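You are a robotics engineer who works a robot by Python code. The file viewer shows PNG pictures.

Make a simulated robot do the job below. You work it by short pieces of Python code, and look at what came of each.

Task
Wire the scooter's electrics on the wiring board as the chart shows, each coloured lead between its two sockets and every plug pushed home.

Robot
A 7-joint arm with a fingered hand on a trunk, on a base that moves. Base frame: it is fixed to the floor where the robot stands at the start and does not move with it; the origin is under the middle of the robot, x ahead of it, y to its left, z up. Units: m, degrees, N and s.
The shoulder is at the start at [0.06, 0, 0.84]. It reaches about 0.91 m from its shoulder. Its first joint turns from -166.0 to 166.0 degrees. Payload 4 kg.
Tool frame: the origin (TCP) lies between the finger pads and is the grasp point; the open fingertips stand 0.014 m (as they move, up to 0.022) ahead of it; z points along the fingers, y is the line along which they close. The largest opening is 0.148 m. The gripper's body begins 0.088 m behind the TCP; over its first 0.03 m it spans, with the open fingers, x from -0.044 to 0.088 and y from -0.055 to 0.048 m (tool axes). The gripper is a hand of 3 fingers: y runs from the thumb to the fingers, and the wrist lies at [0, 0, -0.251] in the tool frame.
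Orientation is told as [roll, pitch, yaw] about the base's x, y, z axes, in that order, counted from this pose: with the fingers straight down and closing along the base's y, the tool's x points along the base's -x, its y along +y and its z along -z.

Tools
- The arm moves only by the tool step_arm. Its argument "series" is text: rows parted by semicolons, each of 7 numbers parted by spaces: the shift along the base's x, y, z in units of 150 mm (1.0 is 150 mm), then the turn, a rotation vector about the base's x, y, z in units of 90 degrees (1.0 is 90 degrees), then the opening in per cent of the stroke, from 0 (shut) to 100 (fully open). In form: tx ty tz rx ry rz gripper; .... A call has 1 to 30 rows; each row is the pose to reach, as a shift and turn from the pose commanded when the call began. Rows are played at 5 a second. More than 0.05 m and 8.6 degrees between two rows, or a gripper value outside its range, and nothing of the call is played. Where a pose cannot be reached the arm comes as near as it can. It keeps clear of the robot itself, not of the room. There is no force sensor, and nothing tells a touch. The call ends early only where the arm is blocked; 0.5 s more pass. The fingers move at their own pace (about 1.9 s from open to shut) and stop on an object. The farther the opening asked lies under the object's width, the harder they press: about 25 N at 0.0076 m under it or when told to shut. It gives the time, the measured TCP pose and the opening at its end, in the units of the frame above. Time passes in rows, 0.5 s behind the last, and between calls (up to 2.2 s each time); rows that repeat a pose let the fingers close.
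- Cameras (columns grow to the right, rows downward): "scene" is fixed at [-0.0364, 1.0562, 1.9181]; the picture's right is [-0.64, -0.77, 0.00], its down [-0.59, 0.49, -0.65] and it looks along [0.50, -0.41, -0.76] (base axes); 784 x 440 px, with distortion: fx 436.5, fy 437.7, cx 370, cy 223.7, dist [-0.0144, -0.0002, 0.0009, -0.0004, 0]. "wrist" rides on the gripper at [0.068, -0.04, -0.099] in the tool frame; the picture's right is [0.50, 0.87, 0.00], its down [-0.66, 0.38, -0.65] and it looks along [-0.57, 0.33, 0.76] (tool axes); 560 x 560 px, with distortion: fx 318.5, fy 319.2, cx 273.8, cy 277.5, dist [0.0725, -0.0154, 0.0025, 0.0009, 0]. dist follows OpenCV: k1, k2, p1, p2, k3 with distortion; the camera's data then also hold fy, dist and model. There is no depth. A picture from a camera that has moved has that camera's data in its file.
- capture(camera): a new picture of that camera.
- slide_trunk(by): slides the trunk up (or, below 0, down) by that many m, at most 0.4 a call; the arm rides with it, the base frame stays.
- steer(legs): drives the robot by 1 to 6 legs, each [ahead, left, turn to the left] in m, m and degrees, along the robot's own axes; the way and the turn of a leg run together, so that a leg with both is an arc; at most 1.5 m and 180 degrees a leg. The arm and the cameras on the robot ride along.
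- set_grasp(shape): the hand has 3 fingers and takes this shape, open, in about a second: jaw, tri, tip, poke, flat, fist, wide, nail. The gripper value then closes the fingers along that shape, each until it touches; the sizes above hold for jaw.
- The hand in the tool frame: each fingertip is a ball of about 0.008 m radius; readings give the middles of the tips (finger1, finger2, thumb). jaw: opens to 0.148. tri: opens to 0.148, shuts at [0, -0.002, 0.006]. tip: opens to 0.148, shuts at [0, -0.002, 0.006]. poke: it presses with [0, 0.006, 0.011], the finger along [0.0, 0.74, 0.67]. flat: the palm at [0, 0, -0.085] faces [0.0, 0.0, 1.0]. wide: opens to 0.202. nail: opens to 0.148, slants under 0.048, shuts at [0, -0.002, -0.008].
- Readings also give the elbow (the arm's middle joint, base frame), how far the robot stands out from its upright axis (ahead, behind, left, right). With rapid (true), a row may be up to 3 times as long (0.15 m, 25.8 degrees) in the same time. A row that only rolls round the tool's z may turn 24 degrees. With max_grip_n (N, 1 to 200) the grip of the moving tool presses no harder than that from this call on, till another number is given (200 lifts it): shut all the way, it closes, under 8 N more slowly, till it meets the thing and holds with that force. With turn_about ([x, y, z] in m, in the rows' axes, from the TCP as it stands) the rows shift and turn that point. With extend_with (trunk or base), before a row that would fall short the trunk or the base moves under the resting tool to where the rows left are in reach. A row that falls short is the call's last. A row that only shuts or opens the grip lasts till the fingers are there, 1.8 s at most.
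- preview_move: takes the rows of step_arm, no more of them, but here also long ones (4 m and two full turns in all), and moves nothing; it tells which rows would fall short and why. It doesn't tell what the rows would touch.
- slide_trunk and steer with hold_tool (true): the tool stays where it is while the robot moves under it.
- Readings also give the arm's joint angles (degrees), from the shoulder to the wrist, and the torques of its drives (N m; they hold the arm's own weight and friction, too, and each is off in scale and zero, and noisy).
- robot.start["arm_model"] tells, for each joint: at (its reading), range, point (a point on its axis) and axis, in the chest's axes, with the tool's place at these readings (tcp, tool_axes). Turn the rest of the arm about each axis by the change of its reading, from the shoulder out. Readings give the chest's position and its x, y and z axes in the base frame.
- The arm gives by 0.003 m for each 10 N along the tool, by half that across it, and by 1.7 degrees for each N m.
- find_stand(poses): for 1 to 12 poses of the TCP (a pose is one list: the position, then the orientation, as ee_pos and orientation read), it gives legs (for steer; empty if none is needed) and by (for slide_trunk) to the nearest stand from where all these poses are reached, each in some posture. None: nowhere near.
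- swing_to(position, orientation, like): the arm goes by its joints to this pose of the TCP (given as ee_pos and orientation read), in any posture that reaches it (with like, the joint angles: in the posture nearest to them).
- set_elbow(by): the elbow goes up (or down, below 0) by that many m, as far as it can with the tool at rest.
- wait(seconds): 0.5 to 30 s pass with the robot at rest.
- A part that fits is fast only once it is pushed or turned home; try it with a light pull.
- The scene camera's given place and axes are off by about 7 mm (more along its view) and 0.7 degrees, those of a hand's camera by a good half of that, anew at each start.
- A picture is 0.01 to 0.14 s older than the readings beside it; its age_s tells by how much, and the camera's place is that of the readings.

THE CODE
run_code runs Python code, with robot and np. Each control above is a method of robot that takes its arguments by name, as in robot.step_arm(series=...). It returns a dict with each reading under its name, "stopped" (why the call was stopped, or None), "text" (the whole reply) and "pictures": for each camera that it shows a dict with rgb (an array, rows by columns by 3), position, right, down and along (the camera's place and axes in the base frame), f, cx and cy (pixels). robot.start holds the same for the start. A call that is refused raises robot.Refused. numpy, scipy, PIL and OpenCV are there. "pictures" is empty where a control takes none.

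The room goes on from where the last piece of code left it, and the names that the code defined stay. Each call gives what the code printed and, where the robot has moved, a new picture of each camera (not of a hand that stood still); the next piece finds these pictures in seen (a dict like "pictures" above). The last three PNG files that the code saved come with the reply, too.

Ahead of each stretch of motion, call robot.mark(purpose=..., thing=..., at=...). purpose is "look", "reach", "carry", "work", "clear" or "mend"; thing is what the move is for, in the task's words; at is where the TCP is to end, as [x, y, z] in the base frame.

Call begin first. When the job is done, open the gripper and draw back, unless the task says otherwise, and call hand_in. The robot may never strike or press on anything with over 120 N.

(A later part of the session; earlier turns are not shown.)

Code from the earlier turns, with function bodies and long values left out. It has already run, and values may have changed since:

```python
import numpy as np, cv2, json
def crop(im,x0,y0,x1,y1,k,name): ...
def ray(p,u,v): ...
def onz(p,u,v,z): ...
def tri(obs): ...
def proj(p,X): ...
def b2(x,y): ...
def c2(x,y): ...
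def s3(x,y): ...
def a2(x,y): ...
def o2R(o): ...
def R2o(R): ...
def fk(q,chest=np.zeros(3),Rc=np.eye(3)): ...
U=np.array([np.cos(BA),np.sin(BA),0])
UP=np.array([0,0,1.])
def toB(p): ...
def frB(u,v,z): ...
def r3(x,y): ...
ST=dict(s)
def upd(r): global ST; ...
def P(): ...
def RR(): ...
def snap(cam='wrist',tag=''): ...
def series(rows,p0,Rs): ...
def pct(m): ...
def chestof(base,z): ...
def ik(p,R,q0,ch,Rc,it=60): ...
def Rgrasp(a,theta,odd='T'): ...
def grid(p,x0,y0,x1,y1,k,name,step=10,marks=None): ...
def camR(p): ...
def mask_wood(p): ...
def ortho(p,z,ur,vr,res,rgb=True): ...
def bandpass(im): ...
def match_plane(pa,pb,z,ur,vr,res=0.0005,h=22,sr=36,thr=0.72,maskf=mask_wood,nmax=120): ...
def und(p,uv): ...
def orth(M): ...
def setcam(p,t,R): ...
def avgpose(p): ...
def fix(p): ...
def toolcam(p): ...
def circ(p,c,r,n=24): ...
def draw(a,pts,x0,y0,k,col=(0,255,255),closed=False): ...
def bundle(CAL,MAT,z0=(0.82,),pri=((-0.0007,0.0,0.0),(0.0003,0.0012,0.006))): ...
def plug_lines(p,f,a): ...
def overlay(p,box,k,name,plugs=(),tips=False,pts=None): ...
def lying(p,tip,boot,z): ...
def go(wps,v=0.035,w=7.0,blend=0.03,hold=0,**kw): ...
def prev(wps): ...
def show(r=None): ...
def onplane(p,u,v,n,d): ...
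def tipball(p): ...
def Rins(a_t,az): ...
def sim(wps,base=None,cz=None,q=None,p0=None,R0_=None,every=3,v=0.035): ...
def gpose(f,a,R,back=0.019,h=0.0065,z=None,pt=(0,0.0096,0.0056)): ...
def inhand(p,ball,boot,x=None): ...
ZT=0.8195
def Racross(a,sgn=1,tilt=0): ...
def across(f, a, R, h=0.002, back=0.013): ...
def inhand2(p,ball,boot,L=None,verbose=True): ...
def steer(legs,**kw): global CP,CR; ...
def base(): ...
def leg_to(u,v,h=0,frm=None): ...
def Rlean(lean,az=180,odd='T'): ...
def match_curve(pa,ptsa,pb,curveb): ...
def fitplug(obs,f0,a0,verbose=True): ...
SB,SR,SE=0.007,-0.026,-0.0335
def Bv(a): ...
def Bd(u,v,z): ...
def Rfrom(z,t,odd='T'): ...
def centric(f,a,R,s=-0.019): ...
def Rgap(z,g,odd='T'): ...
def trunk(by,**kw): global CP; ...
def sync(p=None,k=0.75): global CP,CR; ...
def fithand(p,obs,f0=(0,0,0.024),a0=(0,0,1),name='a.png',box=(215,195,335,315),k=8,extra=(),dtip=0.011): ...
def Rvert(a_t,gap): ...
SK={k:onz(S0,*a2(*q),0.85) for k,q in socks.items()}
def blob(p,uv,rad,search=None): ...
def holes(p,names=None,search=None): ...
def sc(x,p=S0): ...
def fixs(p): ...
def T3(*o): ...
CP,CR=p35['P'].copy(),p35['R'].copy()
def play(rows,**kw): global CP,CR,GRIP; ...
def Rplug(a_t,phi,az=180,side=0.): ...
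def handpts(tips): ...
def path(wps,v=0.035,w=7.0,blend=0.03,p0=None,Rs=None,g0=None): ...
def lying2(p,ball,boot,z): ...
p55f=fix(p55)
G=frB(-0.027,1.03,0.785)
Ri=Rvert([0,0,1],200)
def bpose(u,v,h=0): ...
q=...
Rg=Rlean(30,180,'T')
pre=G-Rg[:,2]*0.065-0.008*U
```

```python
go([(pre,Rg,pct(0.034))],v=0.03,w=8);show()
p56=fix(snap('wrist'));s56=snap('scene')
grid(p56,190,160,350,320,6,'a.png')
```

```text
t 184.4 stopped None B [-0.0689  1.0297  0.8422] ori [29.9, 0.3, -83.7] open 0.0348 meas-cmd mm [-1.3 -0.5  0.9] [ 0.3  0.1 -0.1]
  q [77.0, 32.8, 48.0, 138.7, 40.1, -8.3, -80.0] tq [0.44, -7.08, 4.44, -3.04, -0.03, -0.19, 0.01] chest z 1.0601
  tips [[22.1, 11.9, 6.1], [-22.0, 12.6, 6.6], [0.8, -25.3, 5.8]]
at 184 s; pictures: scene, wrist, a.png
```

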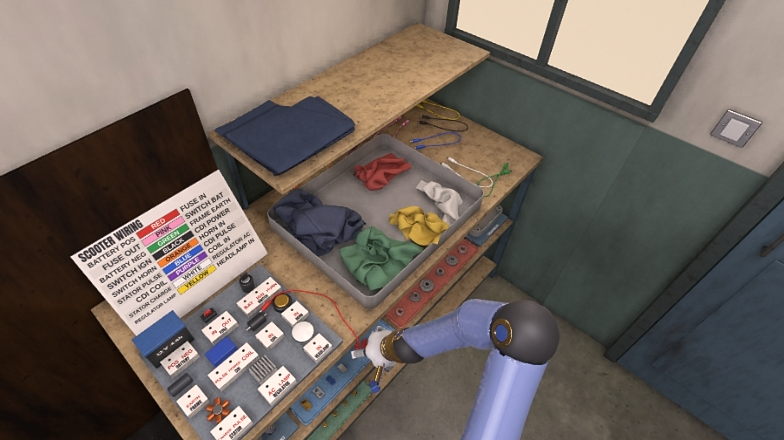

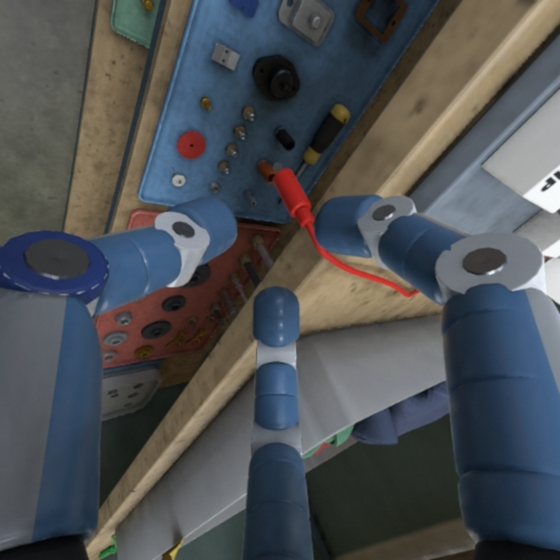

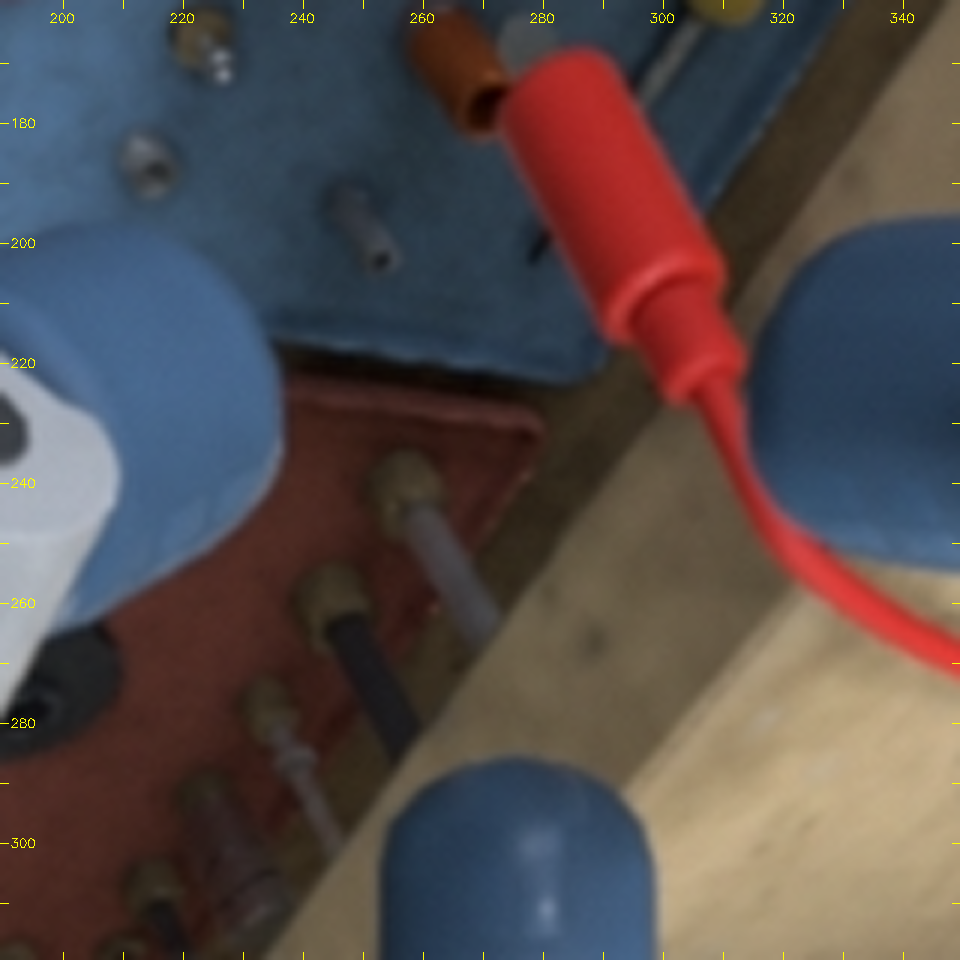

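```python
fB,aB=fitplug([(p56,SB,278,166.5,1),(p56,0.,283,175.5,1),(p56,SR,300.5,209,1),(p56,SE,307.3,222,1),(p56,'w',-0.013,22.5,1),(p55f,SE,275,152,1),(p55f,SR,271.5,148,1.5)],G-0.02*UP,-UP)
print(toB(fB),Bv(aB),'grasp pt',toB(fB-0.019*aB))
overlay(p56,(240,150,340,270),8,'a.png',plugs=[(fB,aB)])
overlay(p55f,(230,100,340,190),8,'b.png',plugs=[(fB,aB)])
print('kink',T3((p56,320,251),(p55f,283,164)))
for uv in [(292,291),(325,257)]: print('top edge',toB(onz(p56,*uv,ZT)))
```

```text
res [ 0.  -0.1 -0.3 -0.3  0.8  1.1 -0.2 -1.1 -0.7 -0.1  0.5  0.8 -0.3] sd mm [0.7 0.4 0.5] deg [1.4 0.9]
[-0.0231  1.0309  0.7694] [-0.0462  0.163  -0.9855] grasp pt [-0.0222  1.0278  0.7881]
kink (array([-0.0198,  1.0211,  0.8199]), 0.8)
top edge [-0.0153  0.9868  0.8195]
top edge [-0.0115  1.0159  0.8195]
at 184 s; pictures: a.png, b.png
```

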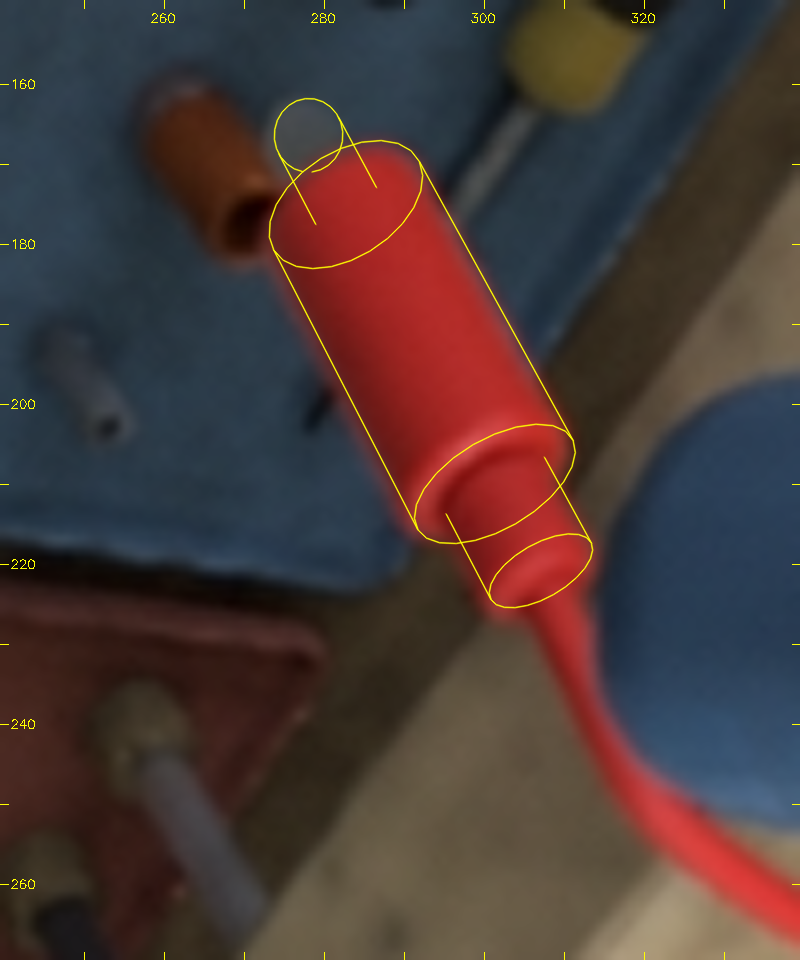

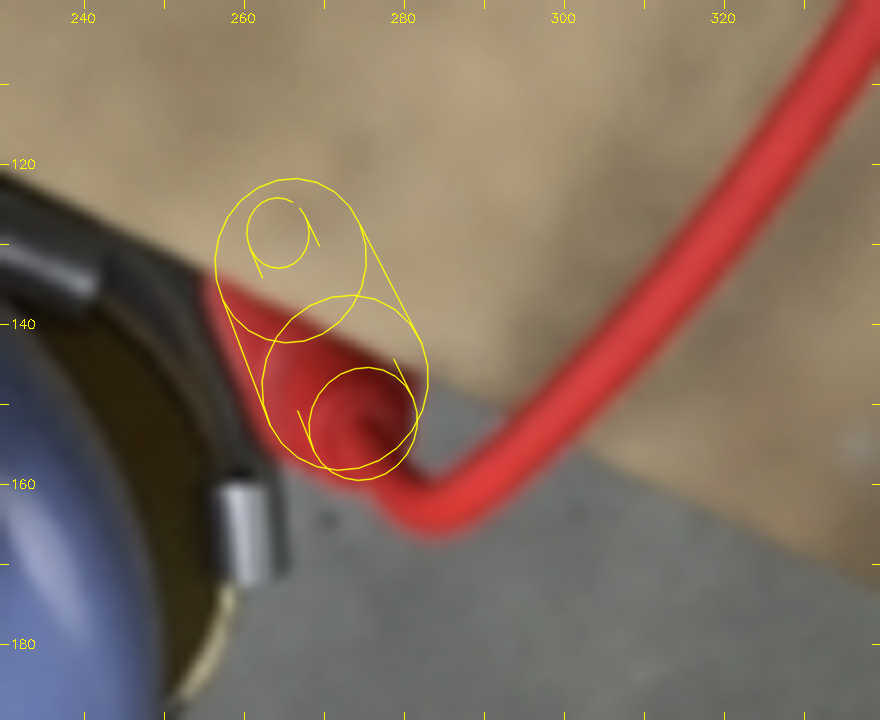

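```python
zg=Bd(0.46,0.12,-0.88);Rg=Rgap(zg,U)
c=fB-0.0195*aB
def tc(c,R): return c-R@np.array([0,0,0.006])
cb=toB(c)
c1=frB(-0.0305,cb[1],cb[2]);c2=frB(-0.0272,cb[1],cb[2])
robot.mark(purpose='reach',thing='red plug, end-on grip',at=list(map(float,tc(c2,Rg))))
go([(tc(c1-0.018*zg-0.004*U,Rg),Rg,pct(0.026)),(tc(c1,Rg),Rg,None)],v=0.018,blend=0.006,hold=1);show()
p57=fix(snap('wrist'))
overlay(p57,(210,190,340,320),8,'a.png',plugs=[(fB,aB)],tips=True)
```

```text
t 186.1 stopped None B [-0.0367  1.0259  0.7931] ori [27.3, 7.8, -83.9] open 0.0245 meas-cmd mm [-3.3 -1.5 -0.8] [ 0.   0.1 -0.3]
  q [66.2, 42.3, 36.4, 127.3, 40.9, -0.5, -80.2] tq [0.74, -9.58, 4.78, -2.67, 0.05, 0.08, 0.01] chest z 1.0601
  tips [[18.3, 10.1, 6.3], [-18.0, 10.5, 6.0], [-0.8, -21.4, 6.7]]
at 186 s; pictures: scene, wrist, a.png
```

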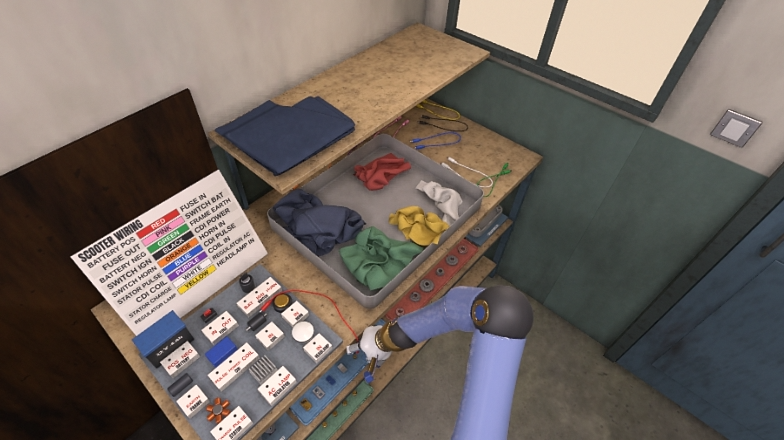

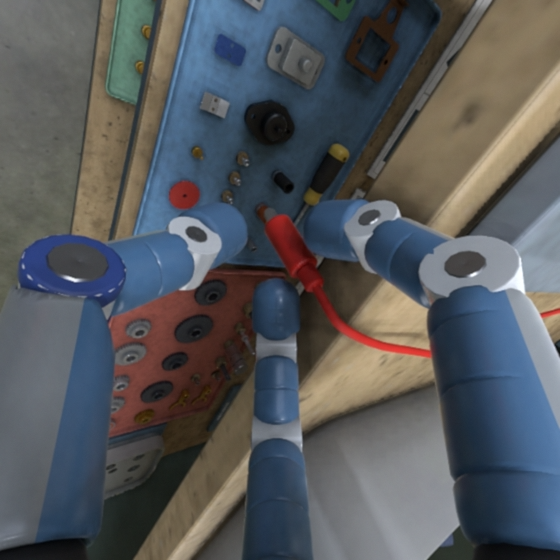

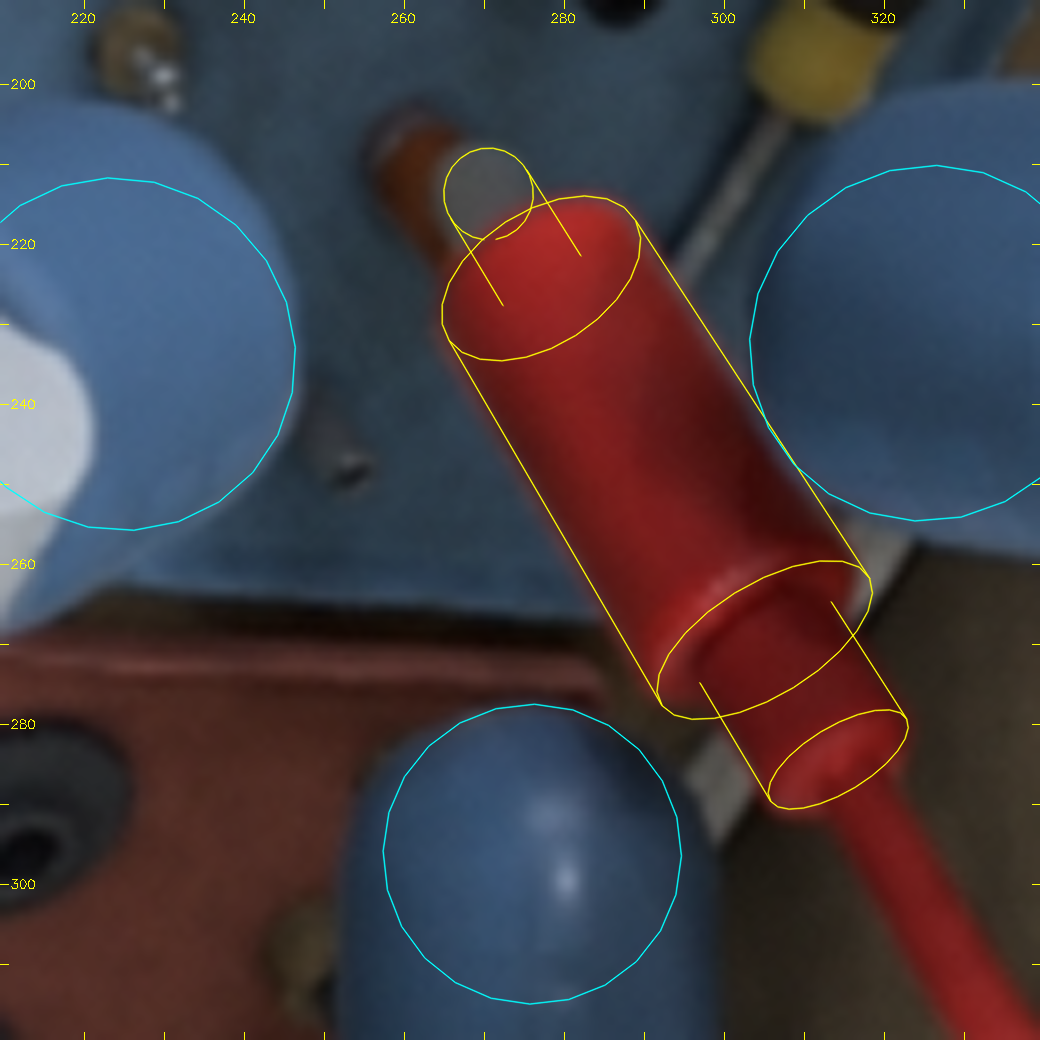

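```python
print(toB(p57['P']), (p57['P']-CP).round(4))
robot.mark(purpose='work',thing='red plug: draw it clear of the bench edge',at=list(map(float,tc(c2-0.022*U,Rg))))
play([(tc(c1+0.002*U,Rg),Rg,pct(0.0135)),(tc(c2+0.001*U,Rg),Rg,pct(0.0135)),(tc(c2+0.001*U,Rg),Rg,pct(0.0135))],max_grip_n=6);show()
p58=fix(snap('wrist'))
overlay(p58,(210,190,340,320),8,'a.png',plugs=[(fB,aB)],tips=True)
```

```text
[-0.0358  1.0261  0.7937] [-0.0024 -0.0012 -0.0002]
t 187.2 stopped None B [-0.0309  1.0275  0.7938] ori [27.4, 7.8, -83.9] open 0.0129 meas-cmd mm [-1.9  0.3 -0.1] [ 0.  -0.  -0.3]
  q [65.0, 42.5, 35.8, 126.5, 41.2, -0.3, -79.8] tq [0.45, -9.26, 4.76, -3.5, 0.03, 0.17, -0.01] chest z 1.0601
  tips [[13.0, 6.9, 6.2], [-13.3, 7.1, 5.1], [0.0, -13.5, 5.3]]
at 187 s; pictures: scene, wrist, a.png
```

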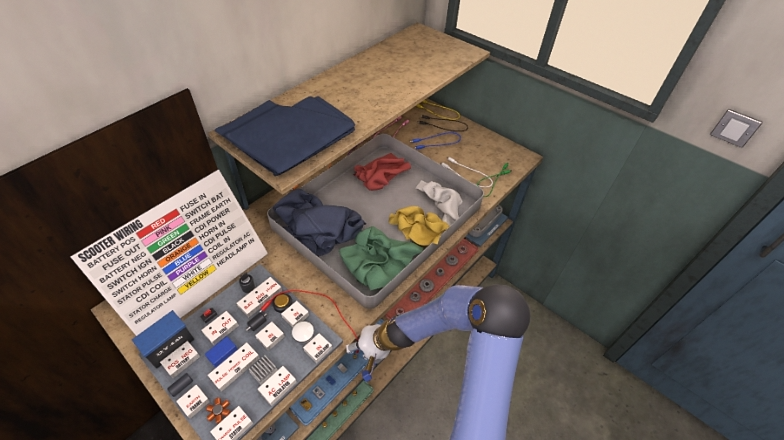

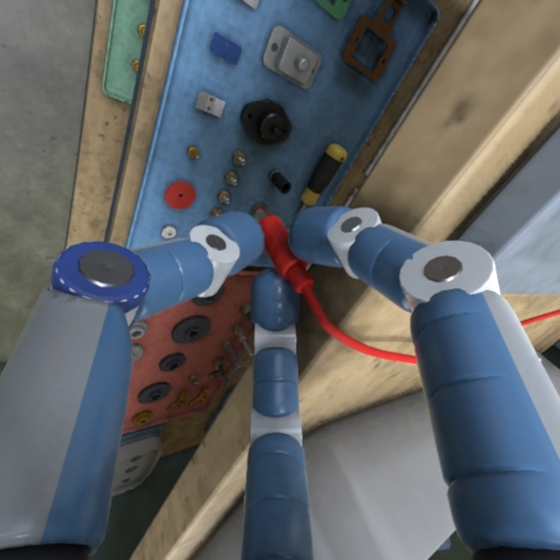

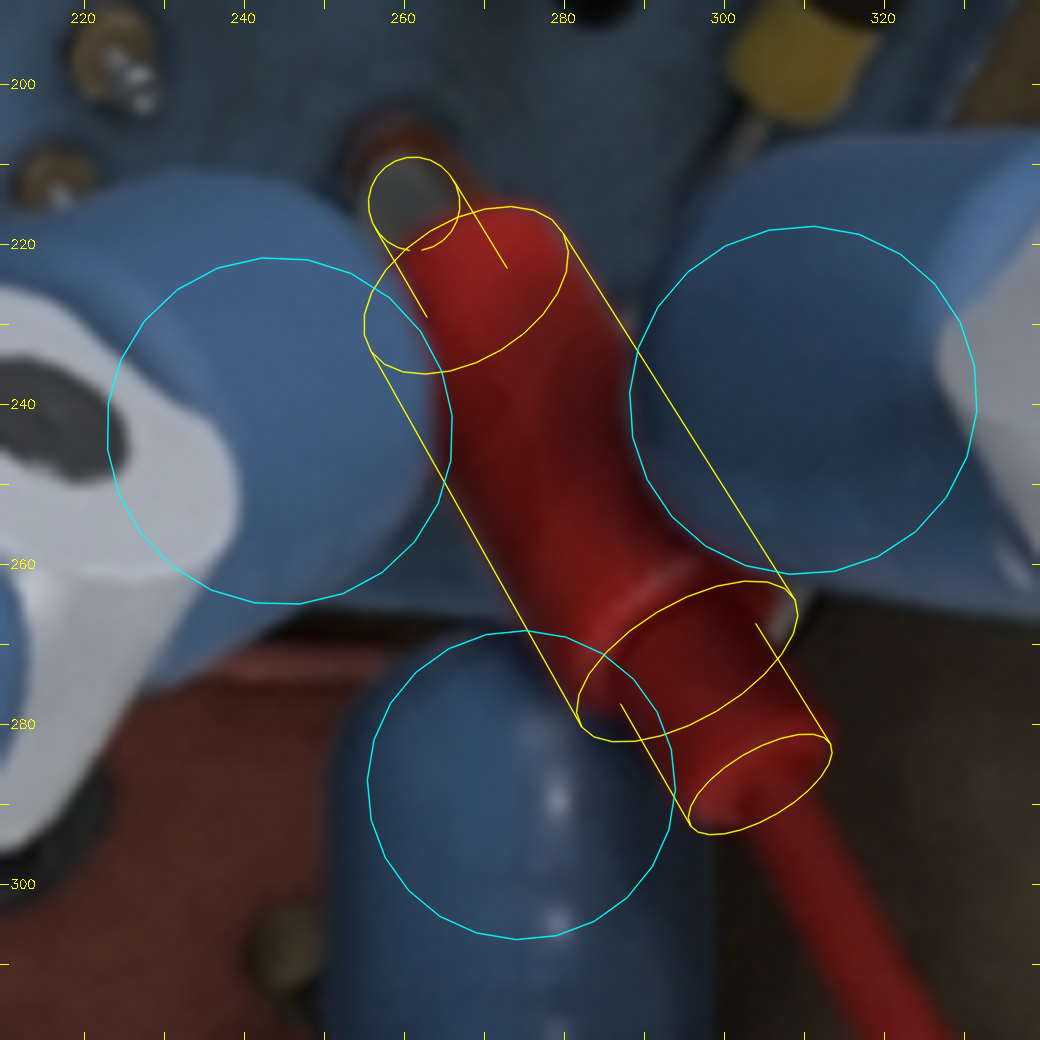

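```python
go([(tc(c2-0.026*U-0.003*UP,Rg),Rg,None)],v=0.010,blend=0.0,hold=1);show()
p59=fix(snap('wrist'))
overlay(p59,(210,190,340,320),8,'a.png',tips=True)
```

```text
t 188.7 stopped None B [-0.0576  1.0258  0.7901] ori [27.3, 7.9, -83.9] open 0.0129 meas-cmd mm [-1.5 -1.4 -0.8] [ 0.1  0.1 -0.3]
  q [71.6, 43.3, 39.5, 130.6, 38.5, -2.9, -80.9] tq [0.04, -9.3, 4.2, -2.77, 0.08, 0.29, 0.01] chest z 1.0601
  tips [[13.4, 8.6, 5.8], [-13.3, 7.1, 5.1], [0.0, -13.5, 5.3]]
at 189 s; pictures: scene, wrist, a.png
```

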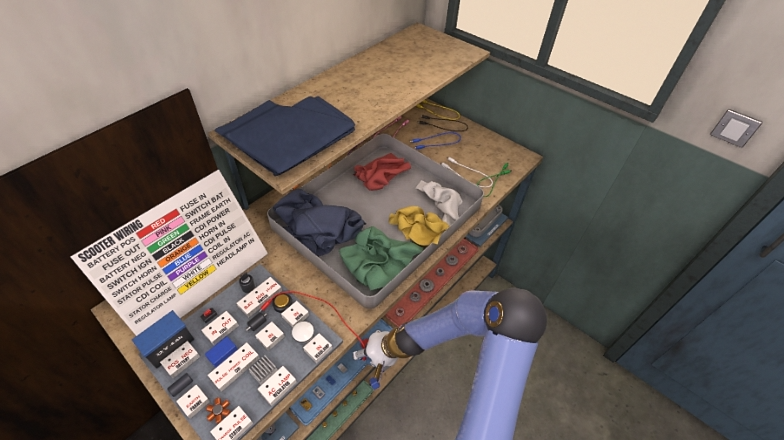

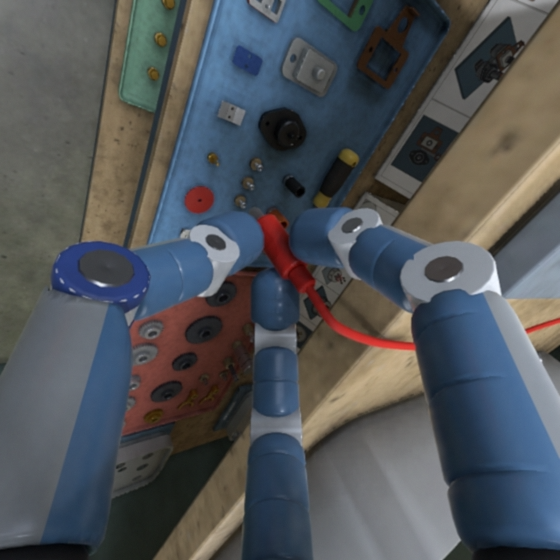

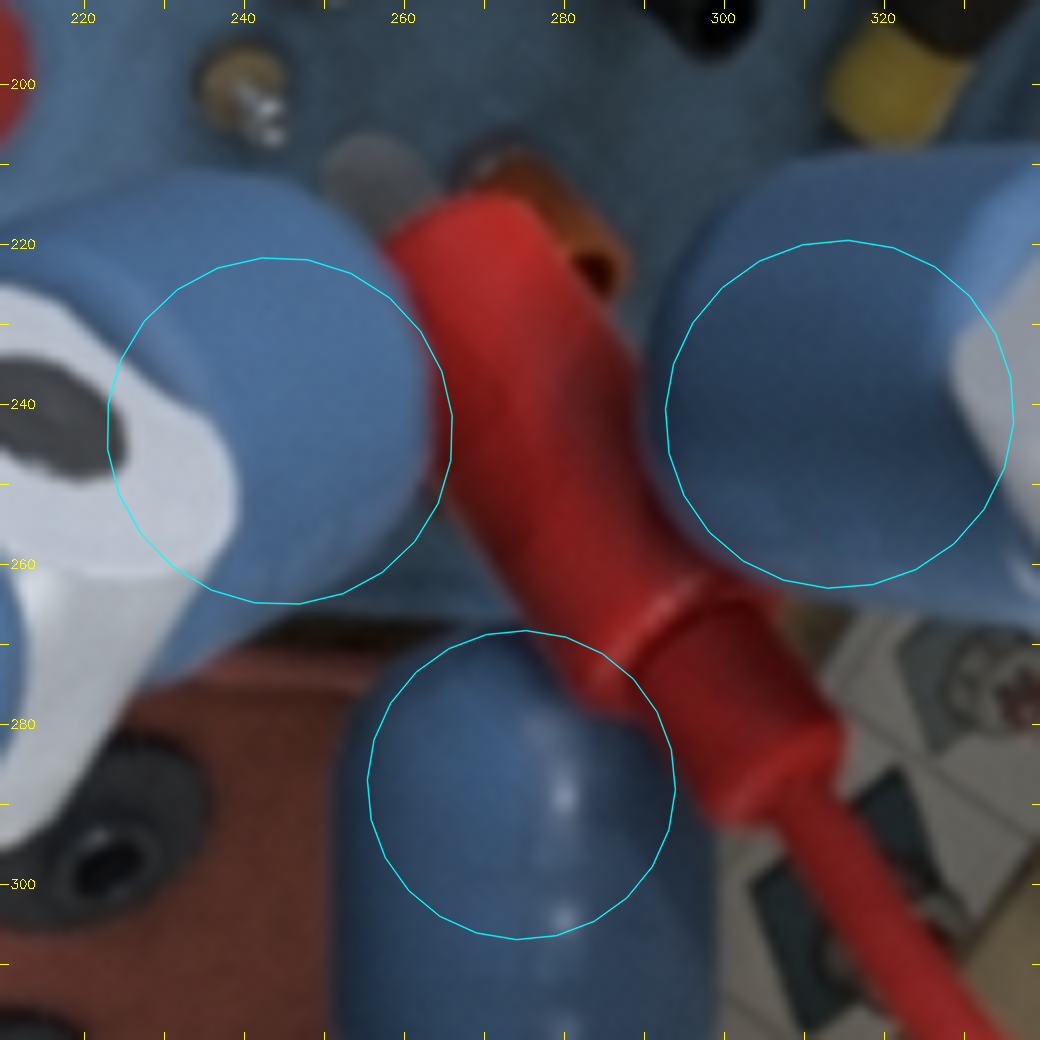

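```python
robot.mark(purpose='reach',thing='red plug, end-on grip',at=list(map(float,CP+0.007*U)))
play([(CP,Rg,pct(0.025)),(CP+0.003*U,Rg,pct(0.025)),(CP+0.007*U,Rg,pct(0.025)),(CP+0.009*U,Rg,pct(0.025))]);show()
```

```text
t 190.6 stopped None B [-0.0488  1.0262  0.7891] ori [27.3, 7.8, -83.9] open 0.0248 meas-cmd mm [-1.8 -1.  -1.8] [ 0.   0.1 -0.3]
  q [69.4, 43.2, 38.4, 129.3, 39.1, -2.2, -80.3] tq [0.39, -9.38, 4.67, -2.8, 0.05, 0.07, 0.0] chest z 1.0601
  tips [[18.0, 10.6, 5.7], [-17.4, 10.0, 6.1], [-0.2, -20.1, 6.6]]
at 191 s; pictures: scene, wrist
```

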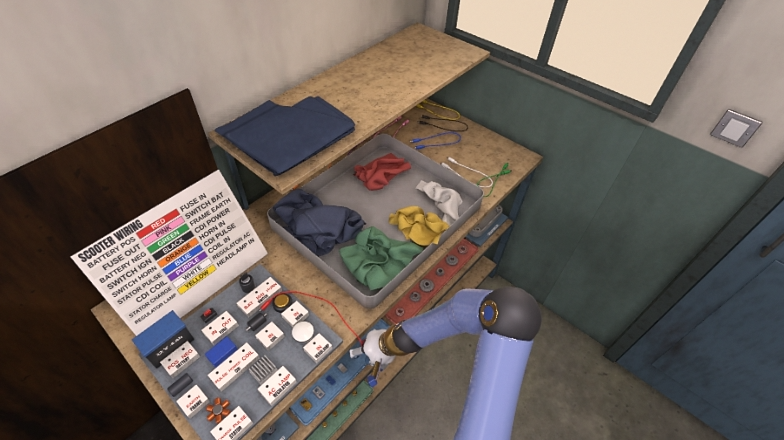

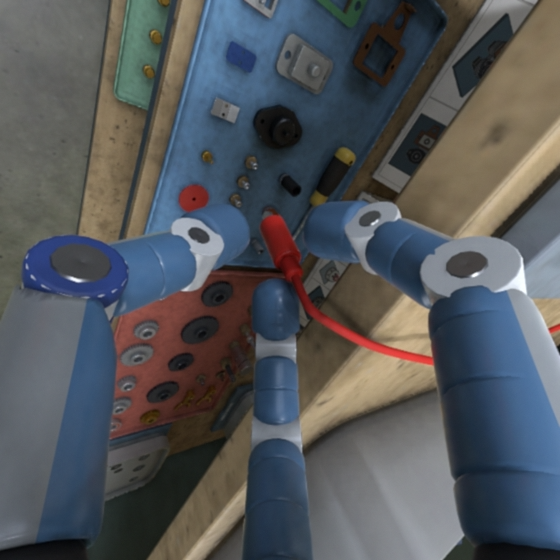

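```python
p60=fix(snap('wrist'))
overlay(p60,(210,190,340,320),8,'a.png',tips=True)
```

```text
at 191 s; pictures: a.png
```

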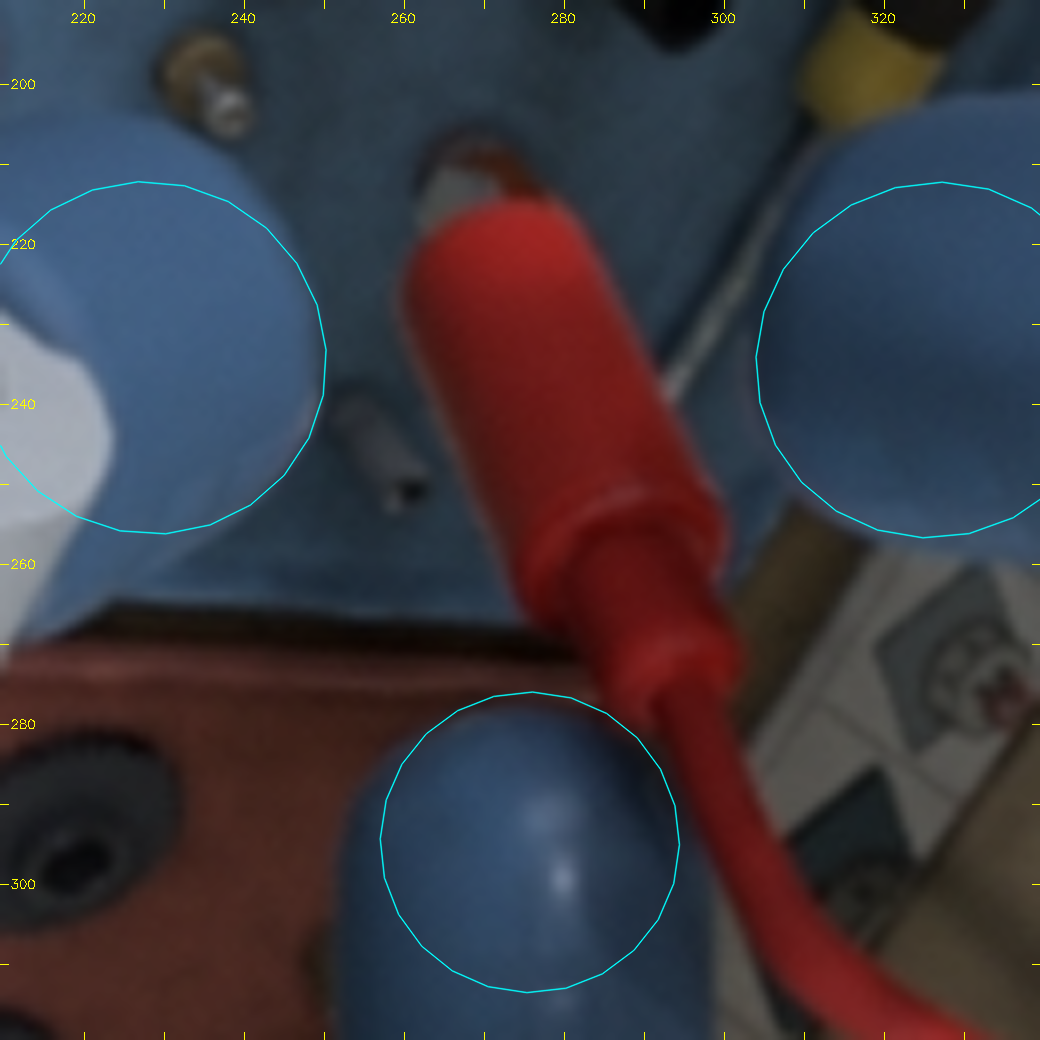

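```python
def width_at(p,uv,d,half=24):
    # width of the coloured body across direction d (image), at uv
    im=p['rgb'].astype(float);n=np.array([-d[1],d[0]]);n/=np.linalg.norm(n);t=np.arange(-half,half,0.25)
    xs=(uv[0]+t*n[0]).astype(np.float32);ys=(uv[1]+t*n[1]).astype(np.float32)
    v=cv2.remap(im.astype(np.float32),xs[None],ys[None],cv2.INTER_LINEAR)[0]
    return t,v,n
def redw(p,uv,d):
    t,v,n=width_at(p,uv,d);s=v[:,0]-v[:,1];i0=len(t)//2
    out=[]
    for sg in(-1,1):
        i=i0
        while s[i]>0.25*s[i0] and 0<i<len(t)-1:i+=sg
        inn=s[i-sg*14];o=s[min(max(i+sg*10,0),len(t)-1)];h=(inn+o)/2;j=i-sg*14
        while s[j]>h:j+=sg
        out.append(t[j])
    return out[1]-out[0],np.array(uv)+n*np.mean(out)
print('p57',[redw(p57,uv,np.array([27,46.])) for uv in[(284,237),(291,248)]], 'depth',((fB-0.013*aB)-p57['position'])@p57['along'])
print('p60',[redw(p60,uv,np.array([15.5,36.])) for uv in[(276,234),(281,245)]])
TC=toolcam(p60)
f,a=fitplug([(TC,SB,267,215.3,1),(TC,0.,271.5,223.5,1),(TC,SR,287,260,1),(TC,SE,294,273.5,1),(TC,'w',-0.013,26.5,0.7)],np.array([0,-0.005,0.03]),np.array([0,-.4,.9]))
print(f*1e3,a, 'grasp pt',(f-0.019*a)*1e3, toB(p60['P']+p60['R']@f),Bv(p60['R']@a))
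overlay(TC,(210,190,340,320),8,'a.png',plugs=[(f,a)],tips=True)
grid(snap('scene'),330,310,400,380,12,'b.png')
```

```text
p57 [(np.float64(29.0), array([284.4312, 236.7469])), (np.float64(29.0), array([290.7844, 248.1266]))] depth 0.1327282116645324
p60 [(np.float64(26.5), array([275.7704, 234.0989])), (np.float64(27.25), array([280.6556, 245.1483]))]
res [ 0.2 -0.2 -0.4  0.2  0.8  0.6 -0.6 -0.5  0.1] sd mm [1.6 1.  3.1] deg [1.7 1.1]
[-5.7623  0.905  39.9562] [-0.0292 -0.3051  0.9519] grasp pt [-5.2078  6.7028 21.8708] [-0.0291  1.0247  0.7536] [ 0.1656  0.1043 -0.9807]
at 191 s; pictures: a.png, b.png
```

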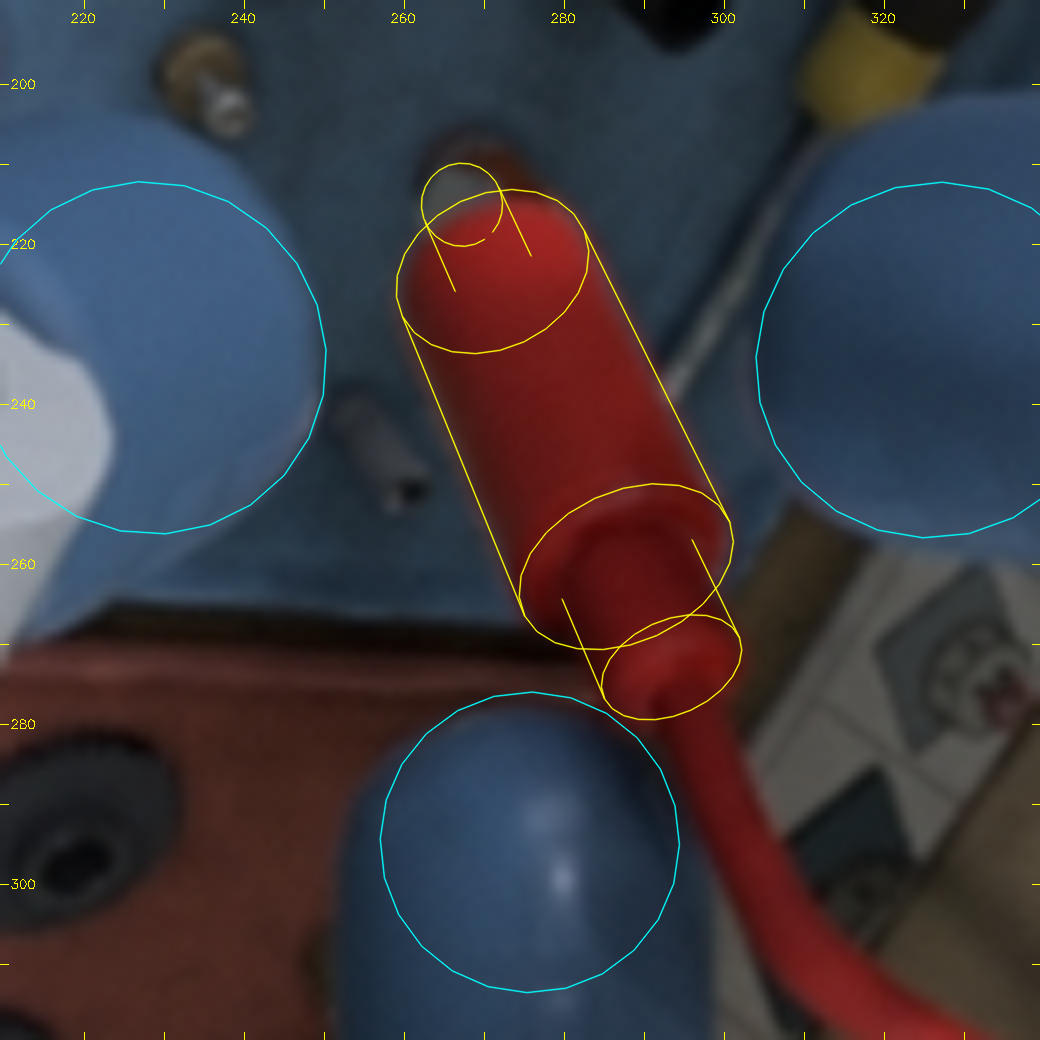

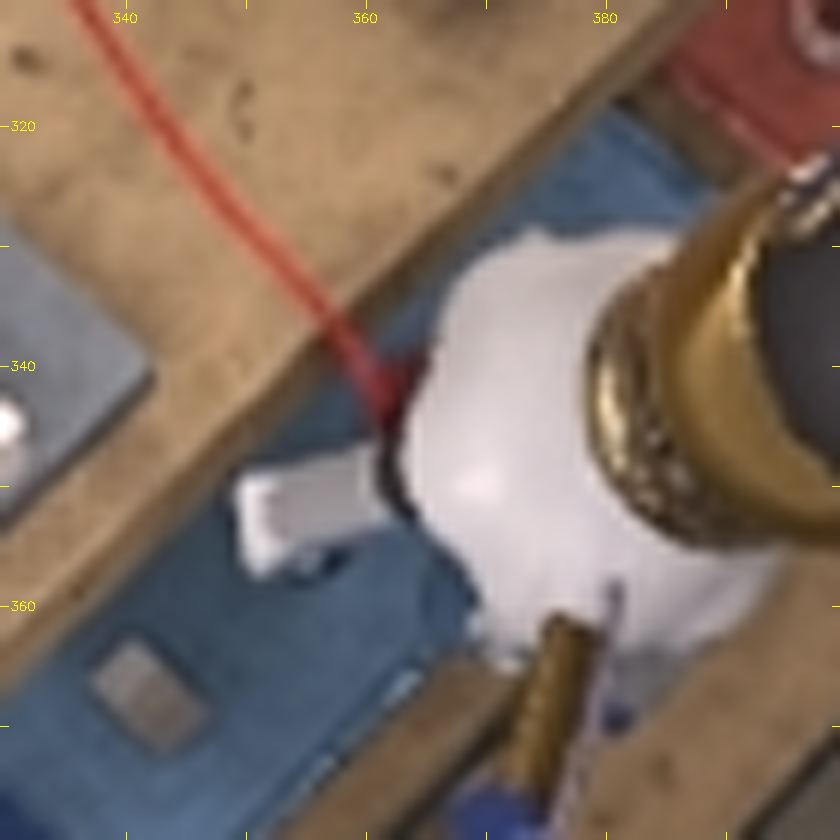

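```python
f,a=fitplug([(TC,SB,267,215.3,1),(TC,0.,271.5,223.5,1),(TC,SR,287,260,1),(TC,SE,294,273.5,1),(TC,'w',-0.013,26.9,0.35)],np.array([0,-0.005,0.03]),np.array([0,-.4,.9]))
fB=p60['P']+p60['R']@f;aB=p60['R']@a
off=CP-p60['P'];print('off',off)
tgt=centric(fB,aB,Rg,-0.019)
robot.mark(purpose='reach',thing='red plug, end-on grip',at=list(map(float,tgt)))
go([(tgt+off*0.6,Rg,None)],v=0.012,hold=1);show()
p61=fix(snap('wrist'))
overlay(p61,(210,190,340,320),8,'a.png',plugs=[(fB,aB)],tips=True)
print((p61['R'].T@(fB-0.019*aB-p61['P'])*1e3).round(1))
```

```text
res [ 0.2 -0.2 -0.4  0.2  0.8  0.6 -0.6 -0.5  0. ] sd mm [0.8 0.5 1.5] deg [1.2 0.9]
off [0.0011 0.0014 0.0017]
t 191.8 stopped None B [-0.0366  1.0208  0.7783] ori [27.3, 7.8, -83.9] open 0.0248 meas-cmd mm [-0.8 -2.8 -1.5] [ 0.   0.1 -0.3]
  q [67.1, 45.6, 36.7, 126.5, 38.9, -2.4, -80.2] tq [0.47, -9.28, 4.65, -2.66, 0.01, 0.11, 0.0] chest z 1.0601
  tips [[18.0, 10.6, 5.7], [-17.4, 10.0, 6.1], [-0.2, -20.1, 6.6]]
[ 1.6 -0.3  5.8]
at 192 s; pictures: scene, wrist, a.png
```

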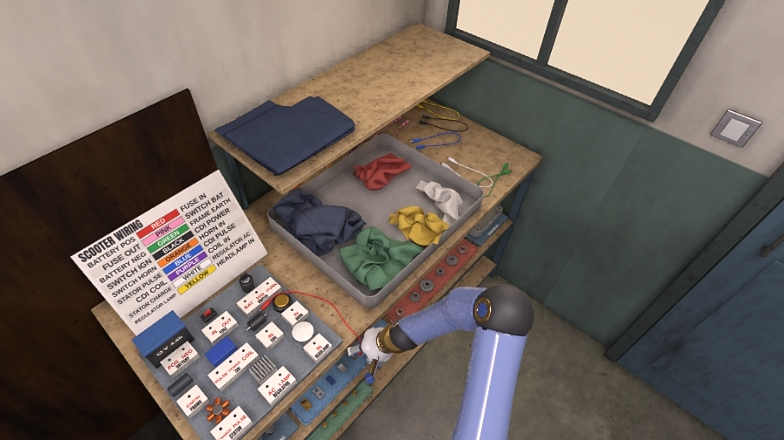

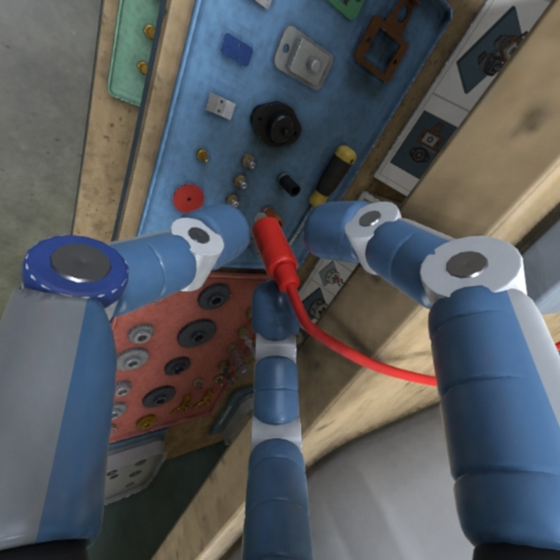

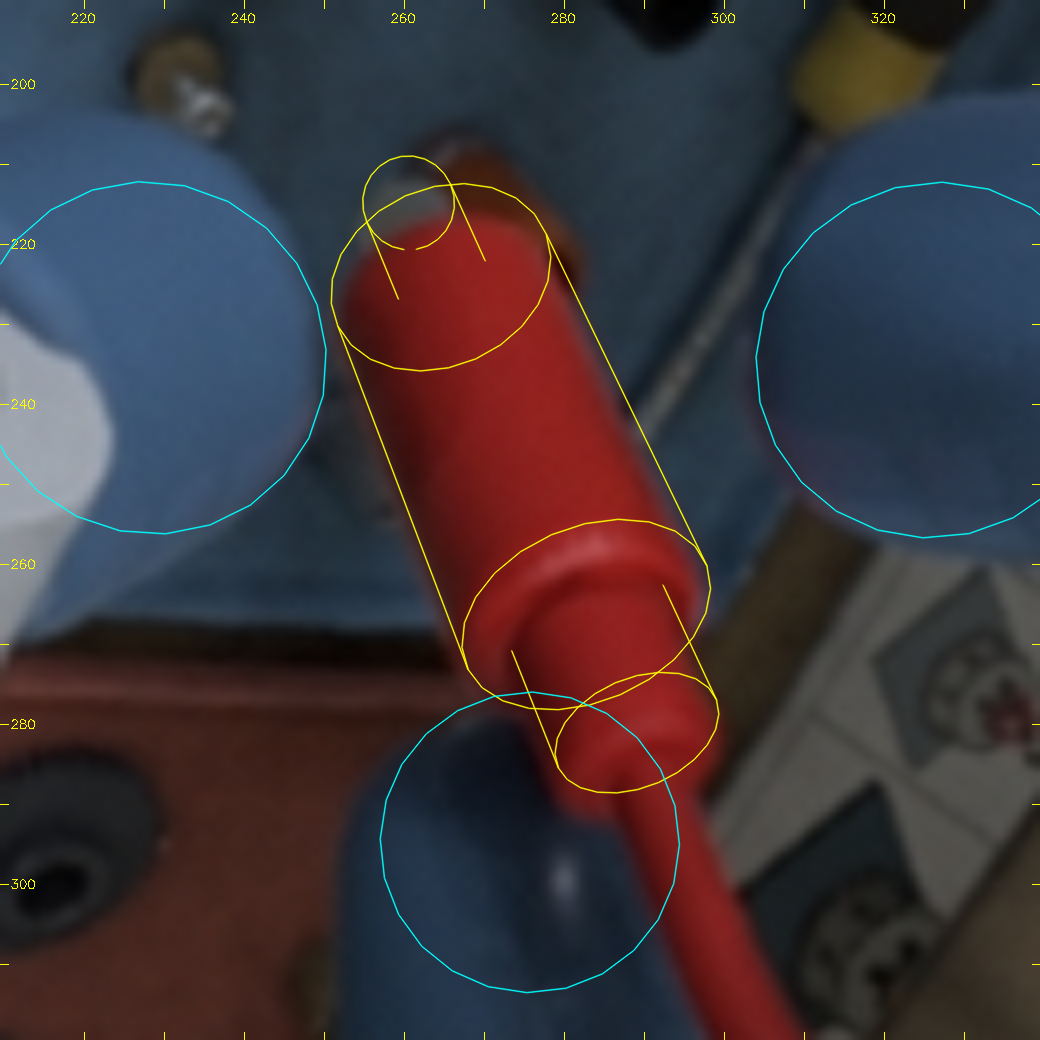

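```python
play([(CP,Rg,pct(0.009))]*2,max_grip_n=7);show()
p62=fix(snap('wrist'))
overlay(p62,(210,190,340,320),8,'a.png',plugs=[(fB,aB)],tips=True)
```

```text
t 193.2 stopped None B [-0.0367  1.021   0.7783] ori [27.3, 7.8, -83.9] open 0.0125 meas-cmd mm [-0.9 -2.7 -1.5] [ 0.   0.1 -0.3]
  q [67.1, 45.6, 36.7, 126.5, 38.9, -2.4, -80.2] tq [0.29, -9.49, 4.71, -2.72, 0.04, 0.14, 0.02] chest z 1.0601
  tips [[10.6, 6.0, 5.2], [-11.1, 6.0, 6.3], [-0.2, -11.0, 5.2]]
at 193 s; pictures: scene, wrist, a.png
```

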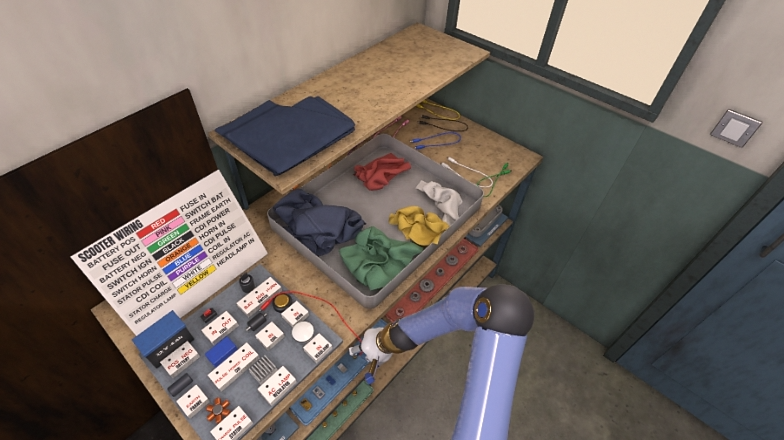

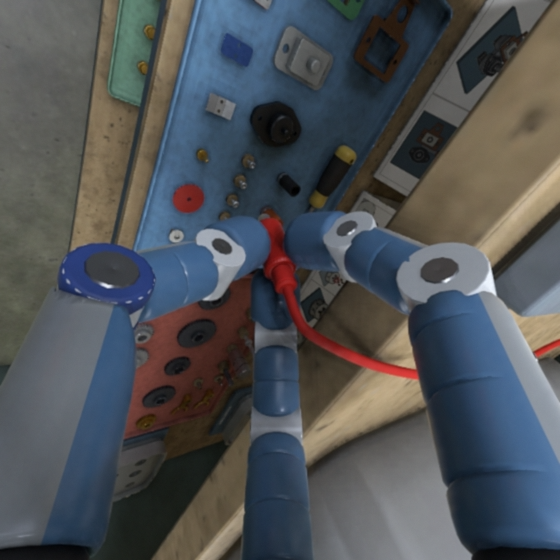

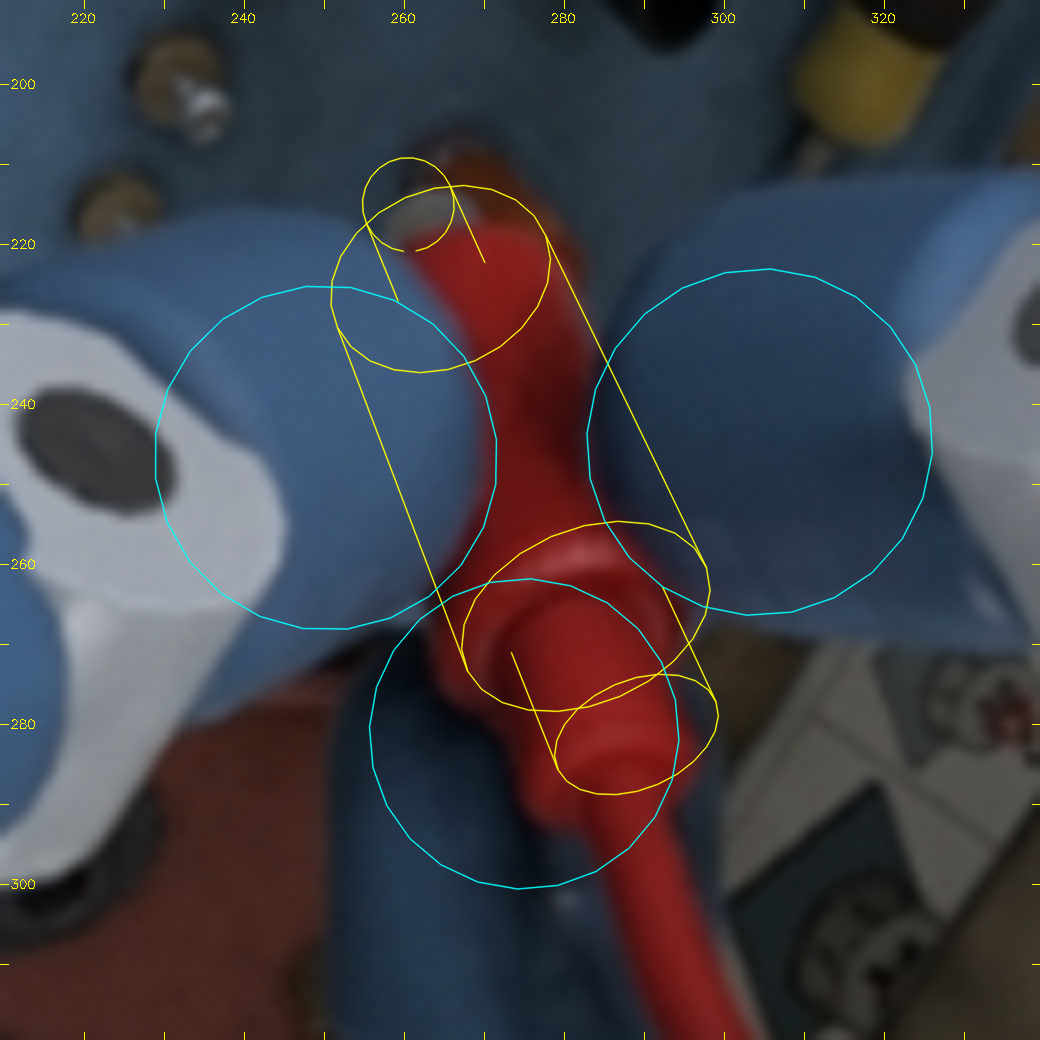

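```python
w1=[(frB(-0.055,1.02,0.86),Rg,None),(frB(0.0,1.03,1.05),Rlean(22,180),None),(frB(0.0,1.05,1.22),Rlean(22,180),None),(frB(-0.14,1.2,1.27),Rvert(np.array([0,-.1,1]),70),None)]
q=sim(w1,every=3,v=0.03)
d=frB(-0.40,1.24,0)-frB(*base()[:2],0)
Ri=Rvert(np.array([0,-.15,1]),150)
w2=[(frB(-0.06,1.28,1.12),Ri,None),(frB(0.15,1.28,1.0),Ri,None),(SK['FUSE_IN']+0.06*UP,Ri,None)]
print()
q=sim(w2,every=3,v=0.03,q=q,base=bpose(-0.40,1.24),p0=w1[-1][0]+d,R0_=w1[-1][1])
```

```text
0 [-0.038  1.023  0.788] [ 67.  44.  37. 127.  39.  -1. -80.] e 0.0 elb [-0.33  0.97  1.28] wr [-0.153  0.993  1.009]
3 [-0.05   1.021  0.865] [ 64.  26.  31. 129.  41.  13. -75.] e 0.0 elb [-0.35  1.05  1.35] wr [-0.165  0.992  1.086]
6 [-0.029  1.025  0.949] [ 47.  13.  17. 123.  27.  27. -52.] e 0.0 elb [-0.36  1.12  1.38] wr [-0.135  1.008  1.176]
9 [-0.006  1.029  1.033] [ 39.   8.  13. 111.  13.  42. -34.] e 0.0 elb [-0.37  1.15  1.39] wr [-0.102  1.026  1.264]
12 [-0.     1.038  1.119] [ 37.   4.  13.  99.   9.  56. -28.] e 0.0 elb [-0.39  1.17  1.39] wr [-0.094  1.038  1.352]
15 [-0.001  1.049  1.204] [ 36.   4.  14.  85.   8.  71. -24.] e 0.0 elb [-0.39  1.17  1.39] wr [-0.095  1.049  1.436]
18 [-0.034  1.086  1.232] [ 36.   0.  15.  83.  10.  81. -38.] e 0.0 elb [-0.41  1.18  1.4 ] wr [-0.111  1.071  1.47 ]
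21 [-0.073  1.129  1.246] [ 34.  -3.  16.  83.  10.  90. -54.] e 0.0 elb [-0.42  1.2   1.4 ] wr [-0.127  1.103  1.49 ]
24 [-0.113  1.171  1.26 ] [ 31.  -6.  18.  83.  10.  99. -68.] e 0.0 elb [-0.44  1.21  1.4 ] wr [-0.14   1.144  1.508]
27 [-0.14  1.2   1.27] [ 28.  -8.  20.  82.   9. 104. -76.] e 0.0 elb [-0.45  1.22  1.4 ] wr [-0.149  1.176  1.519]

0 [-0.037  1.242  1.266] [ 28.  -8.  20.  83.   9. 104. -78.] e 0.0 elb [-0.35  1.26  1.4 ] wr [-0.045  1.218  1.516]
3 [-0.042  1.251  1.232] [ 26.  -9.  19.  91.   9.  99. -97.] e 0.0 elb [-0.35  1.26  1.4 ] wr [-0.04   1.223  1.481]
6 [-0.048  1.261  1.193] [  23.  -10.   18.   98.    9.   95. -116.] e 0.0 elb [-0.36  1.26  1.4 ] wr [-0.035  1.233  1.442]
9 [-0.055  1.271  1.155] [  20.   -9.   18.  105.    8.   90. -134.] e 0.0 elb [-0.36  1.26  1.4 ] wr [-0.03   1.246  1.403]
12 [-0.048  1.279  1.115] [  17.   -6.   19.  109.    7.   85. -148.] e 0.0 elb [-0.34  1.25  1.4 ] wr [-0.016  1.26   1.363]
15 [0.024 1.28  1.072] [  16.    8.   21.  101.    2.   78. -145.] e 0.0 elb [-0.26  1.23  1.39] wr [0.056 1.261 1.32 ]
18 [0.101 1.28  1.028] [  13.   23.   21.   89.   -3.   76. -142.] e 0.0 elb [-0.18  1.22  1.36] wr [0.133 1.261 1.276]
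21 [0.176 1.28  0.983] [   9.   38.   19.   73.   -7.   78. -141.] e 0.0 elb [-0.11  1.21  1.3 ] wr [0.208 1.262 1.231]
24 [0.25  1.281 0.936] [   5.   57.   18.   47.  -10.   85. -143.] e 0.0 elb [-0.04  1.23  1.22] wr [0.282 1.263 1.184]
26 [0.275 1.282 0.92 ] [   2.   66.   17.   30.  -11.   92. -144.] e 0.0 elb [-0.02  1.24  1.16] wr [0.307 1.263 1.168]
at 193 s; pictures: none, as the robot has not moved
```

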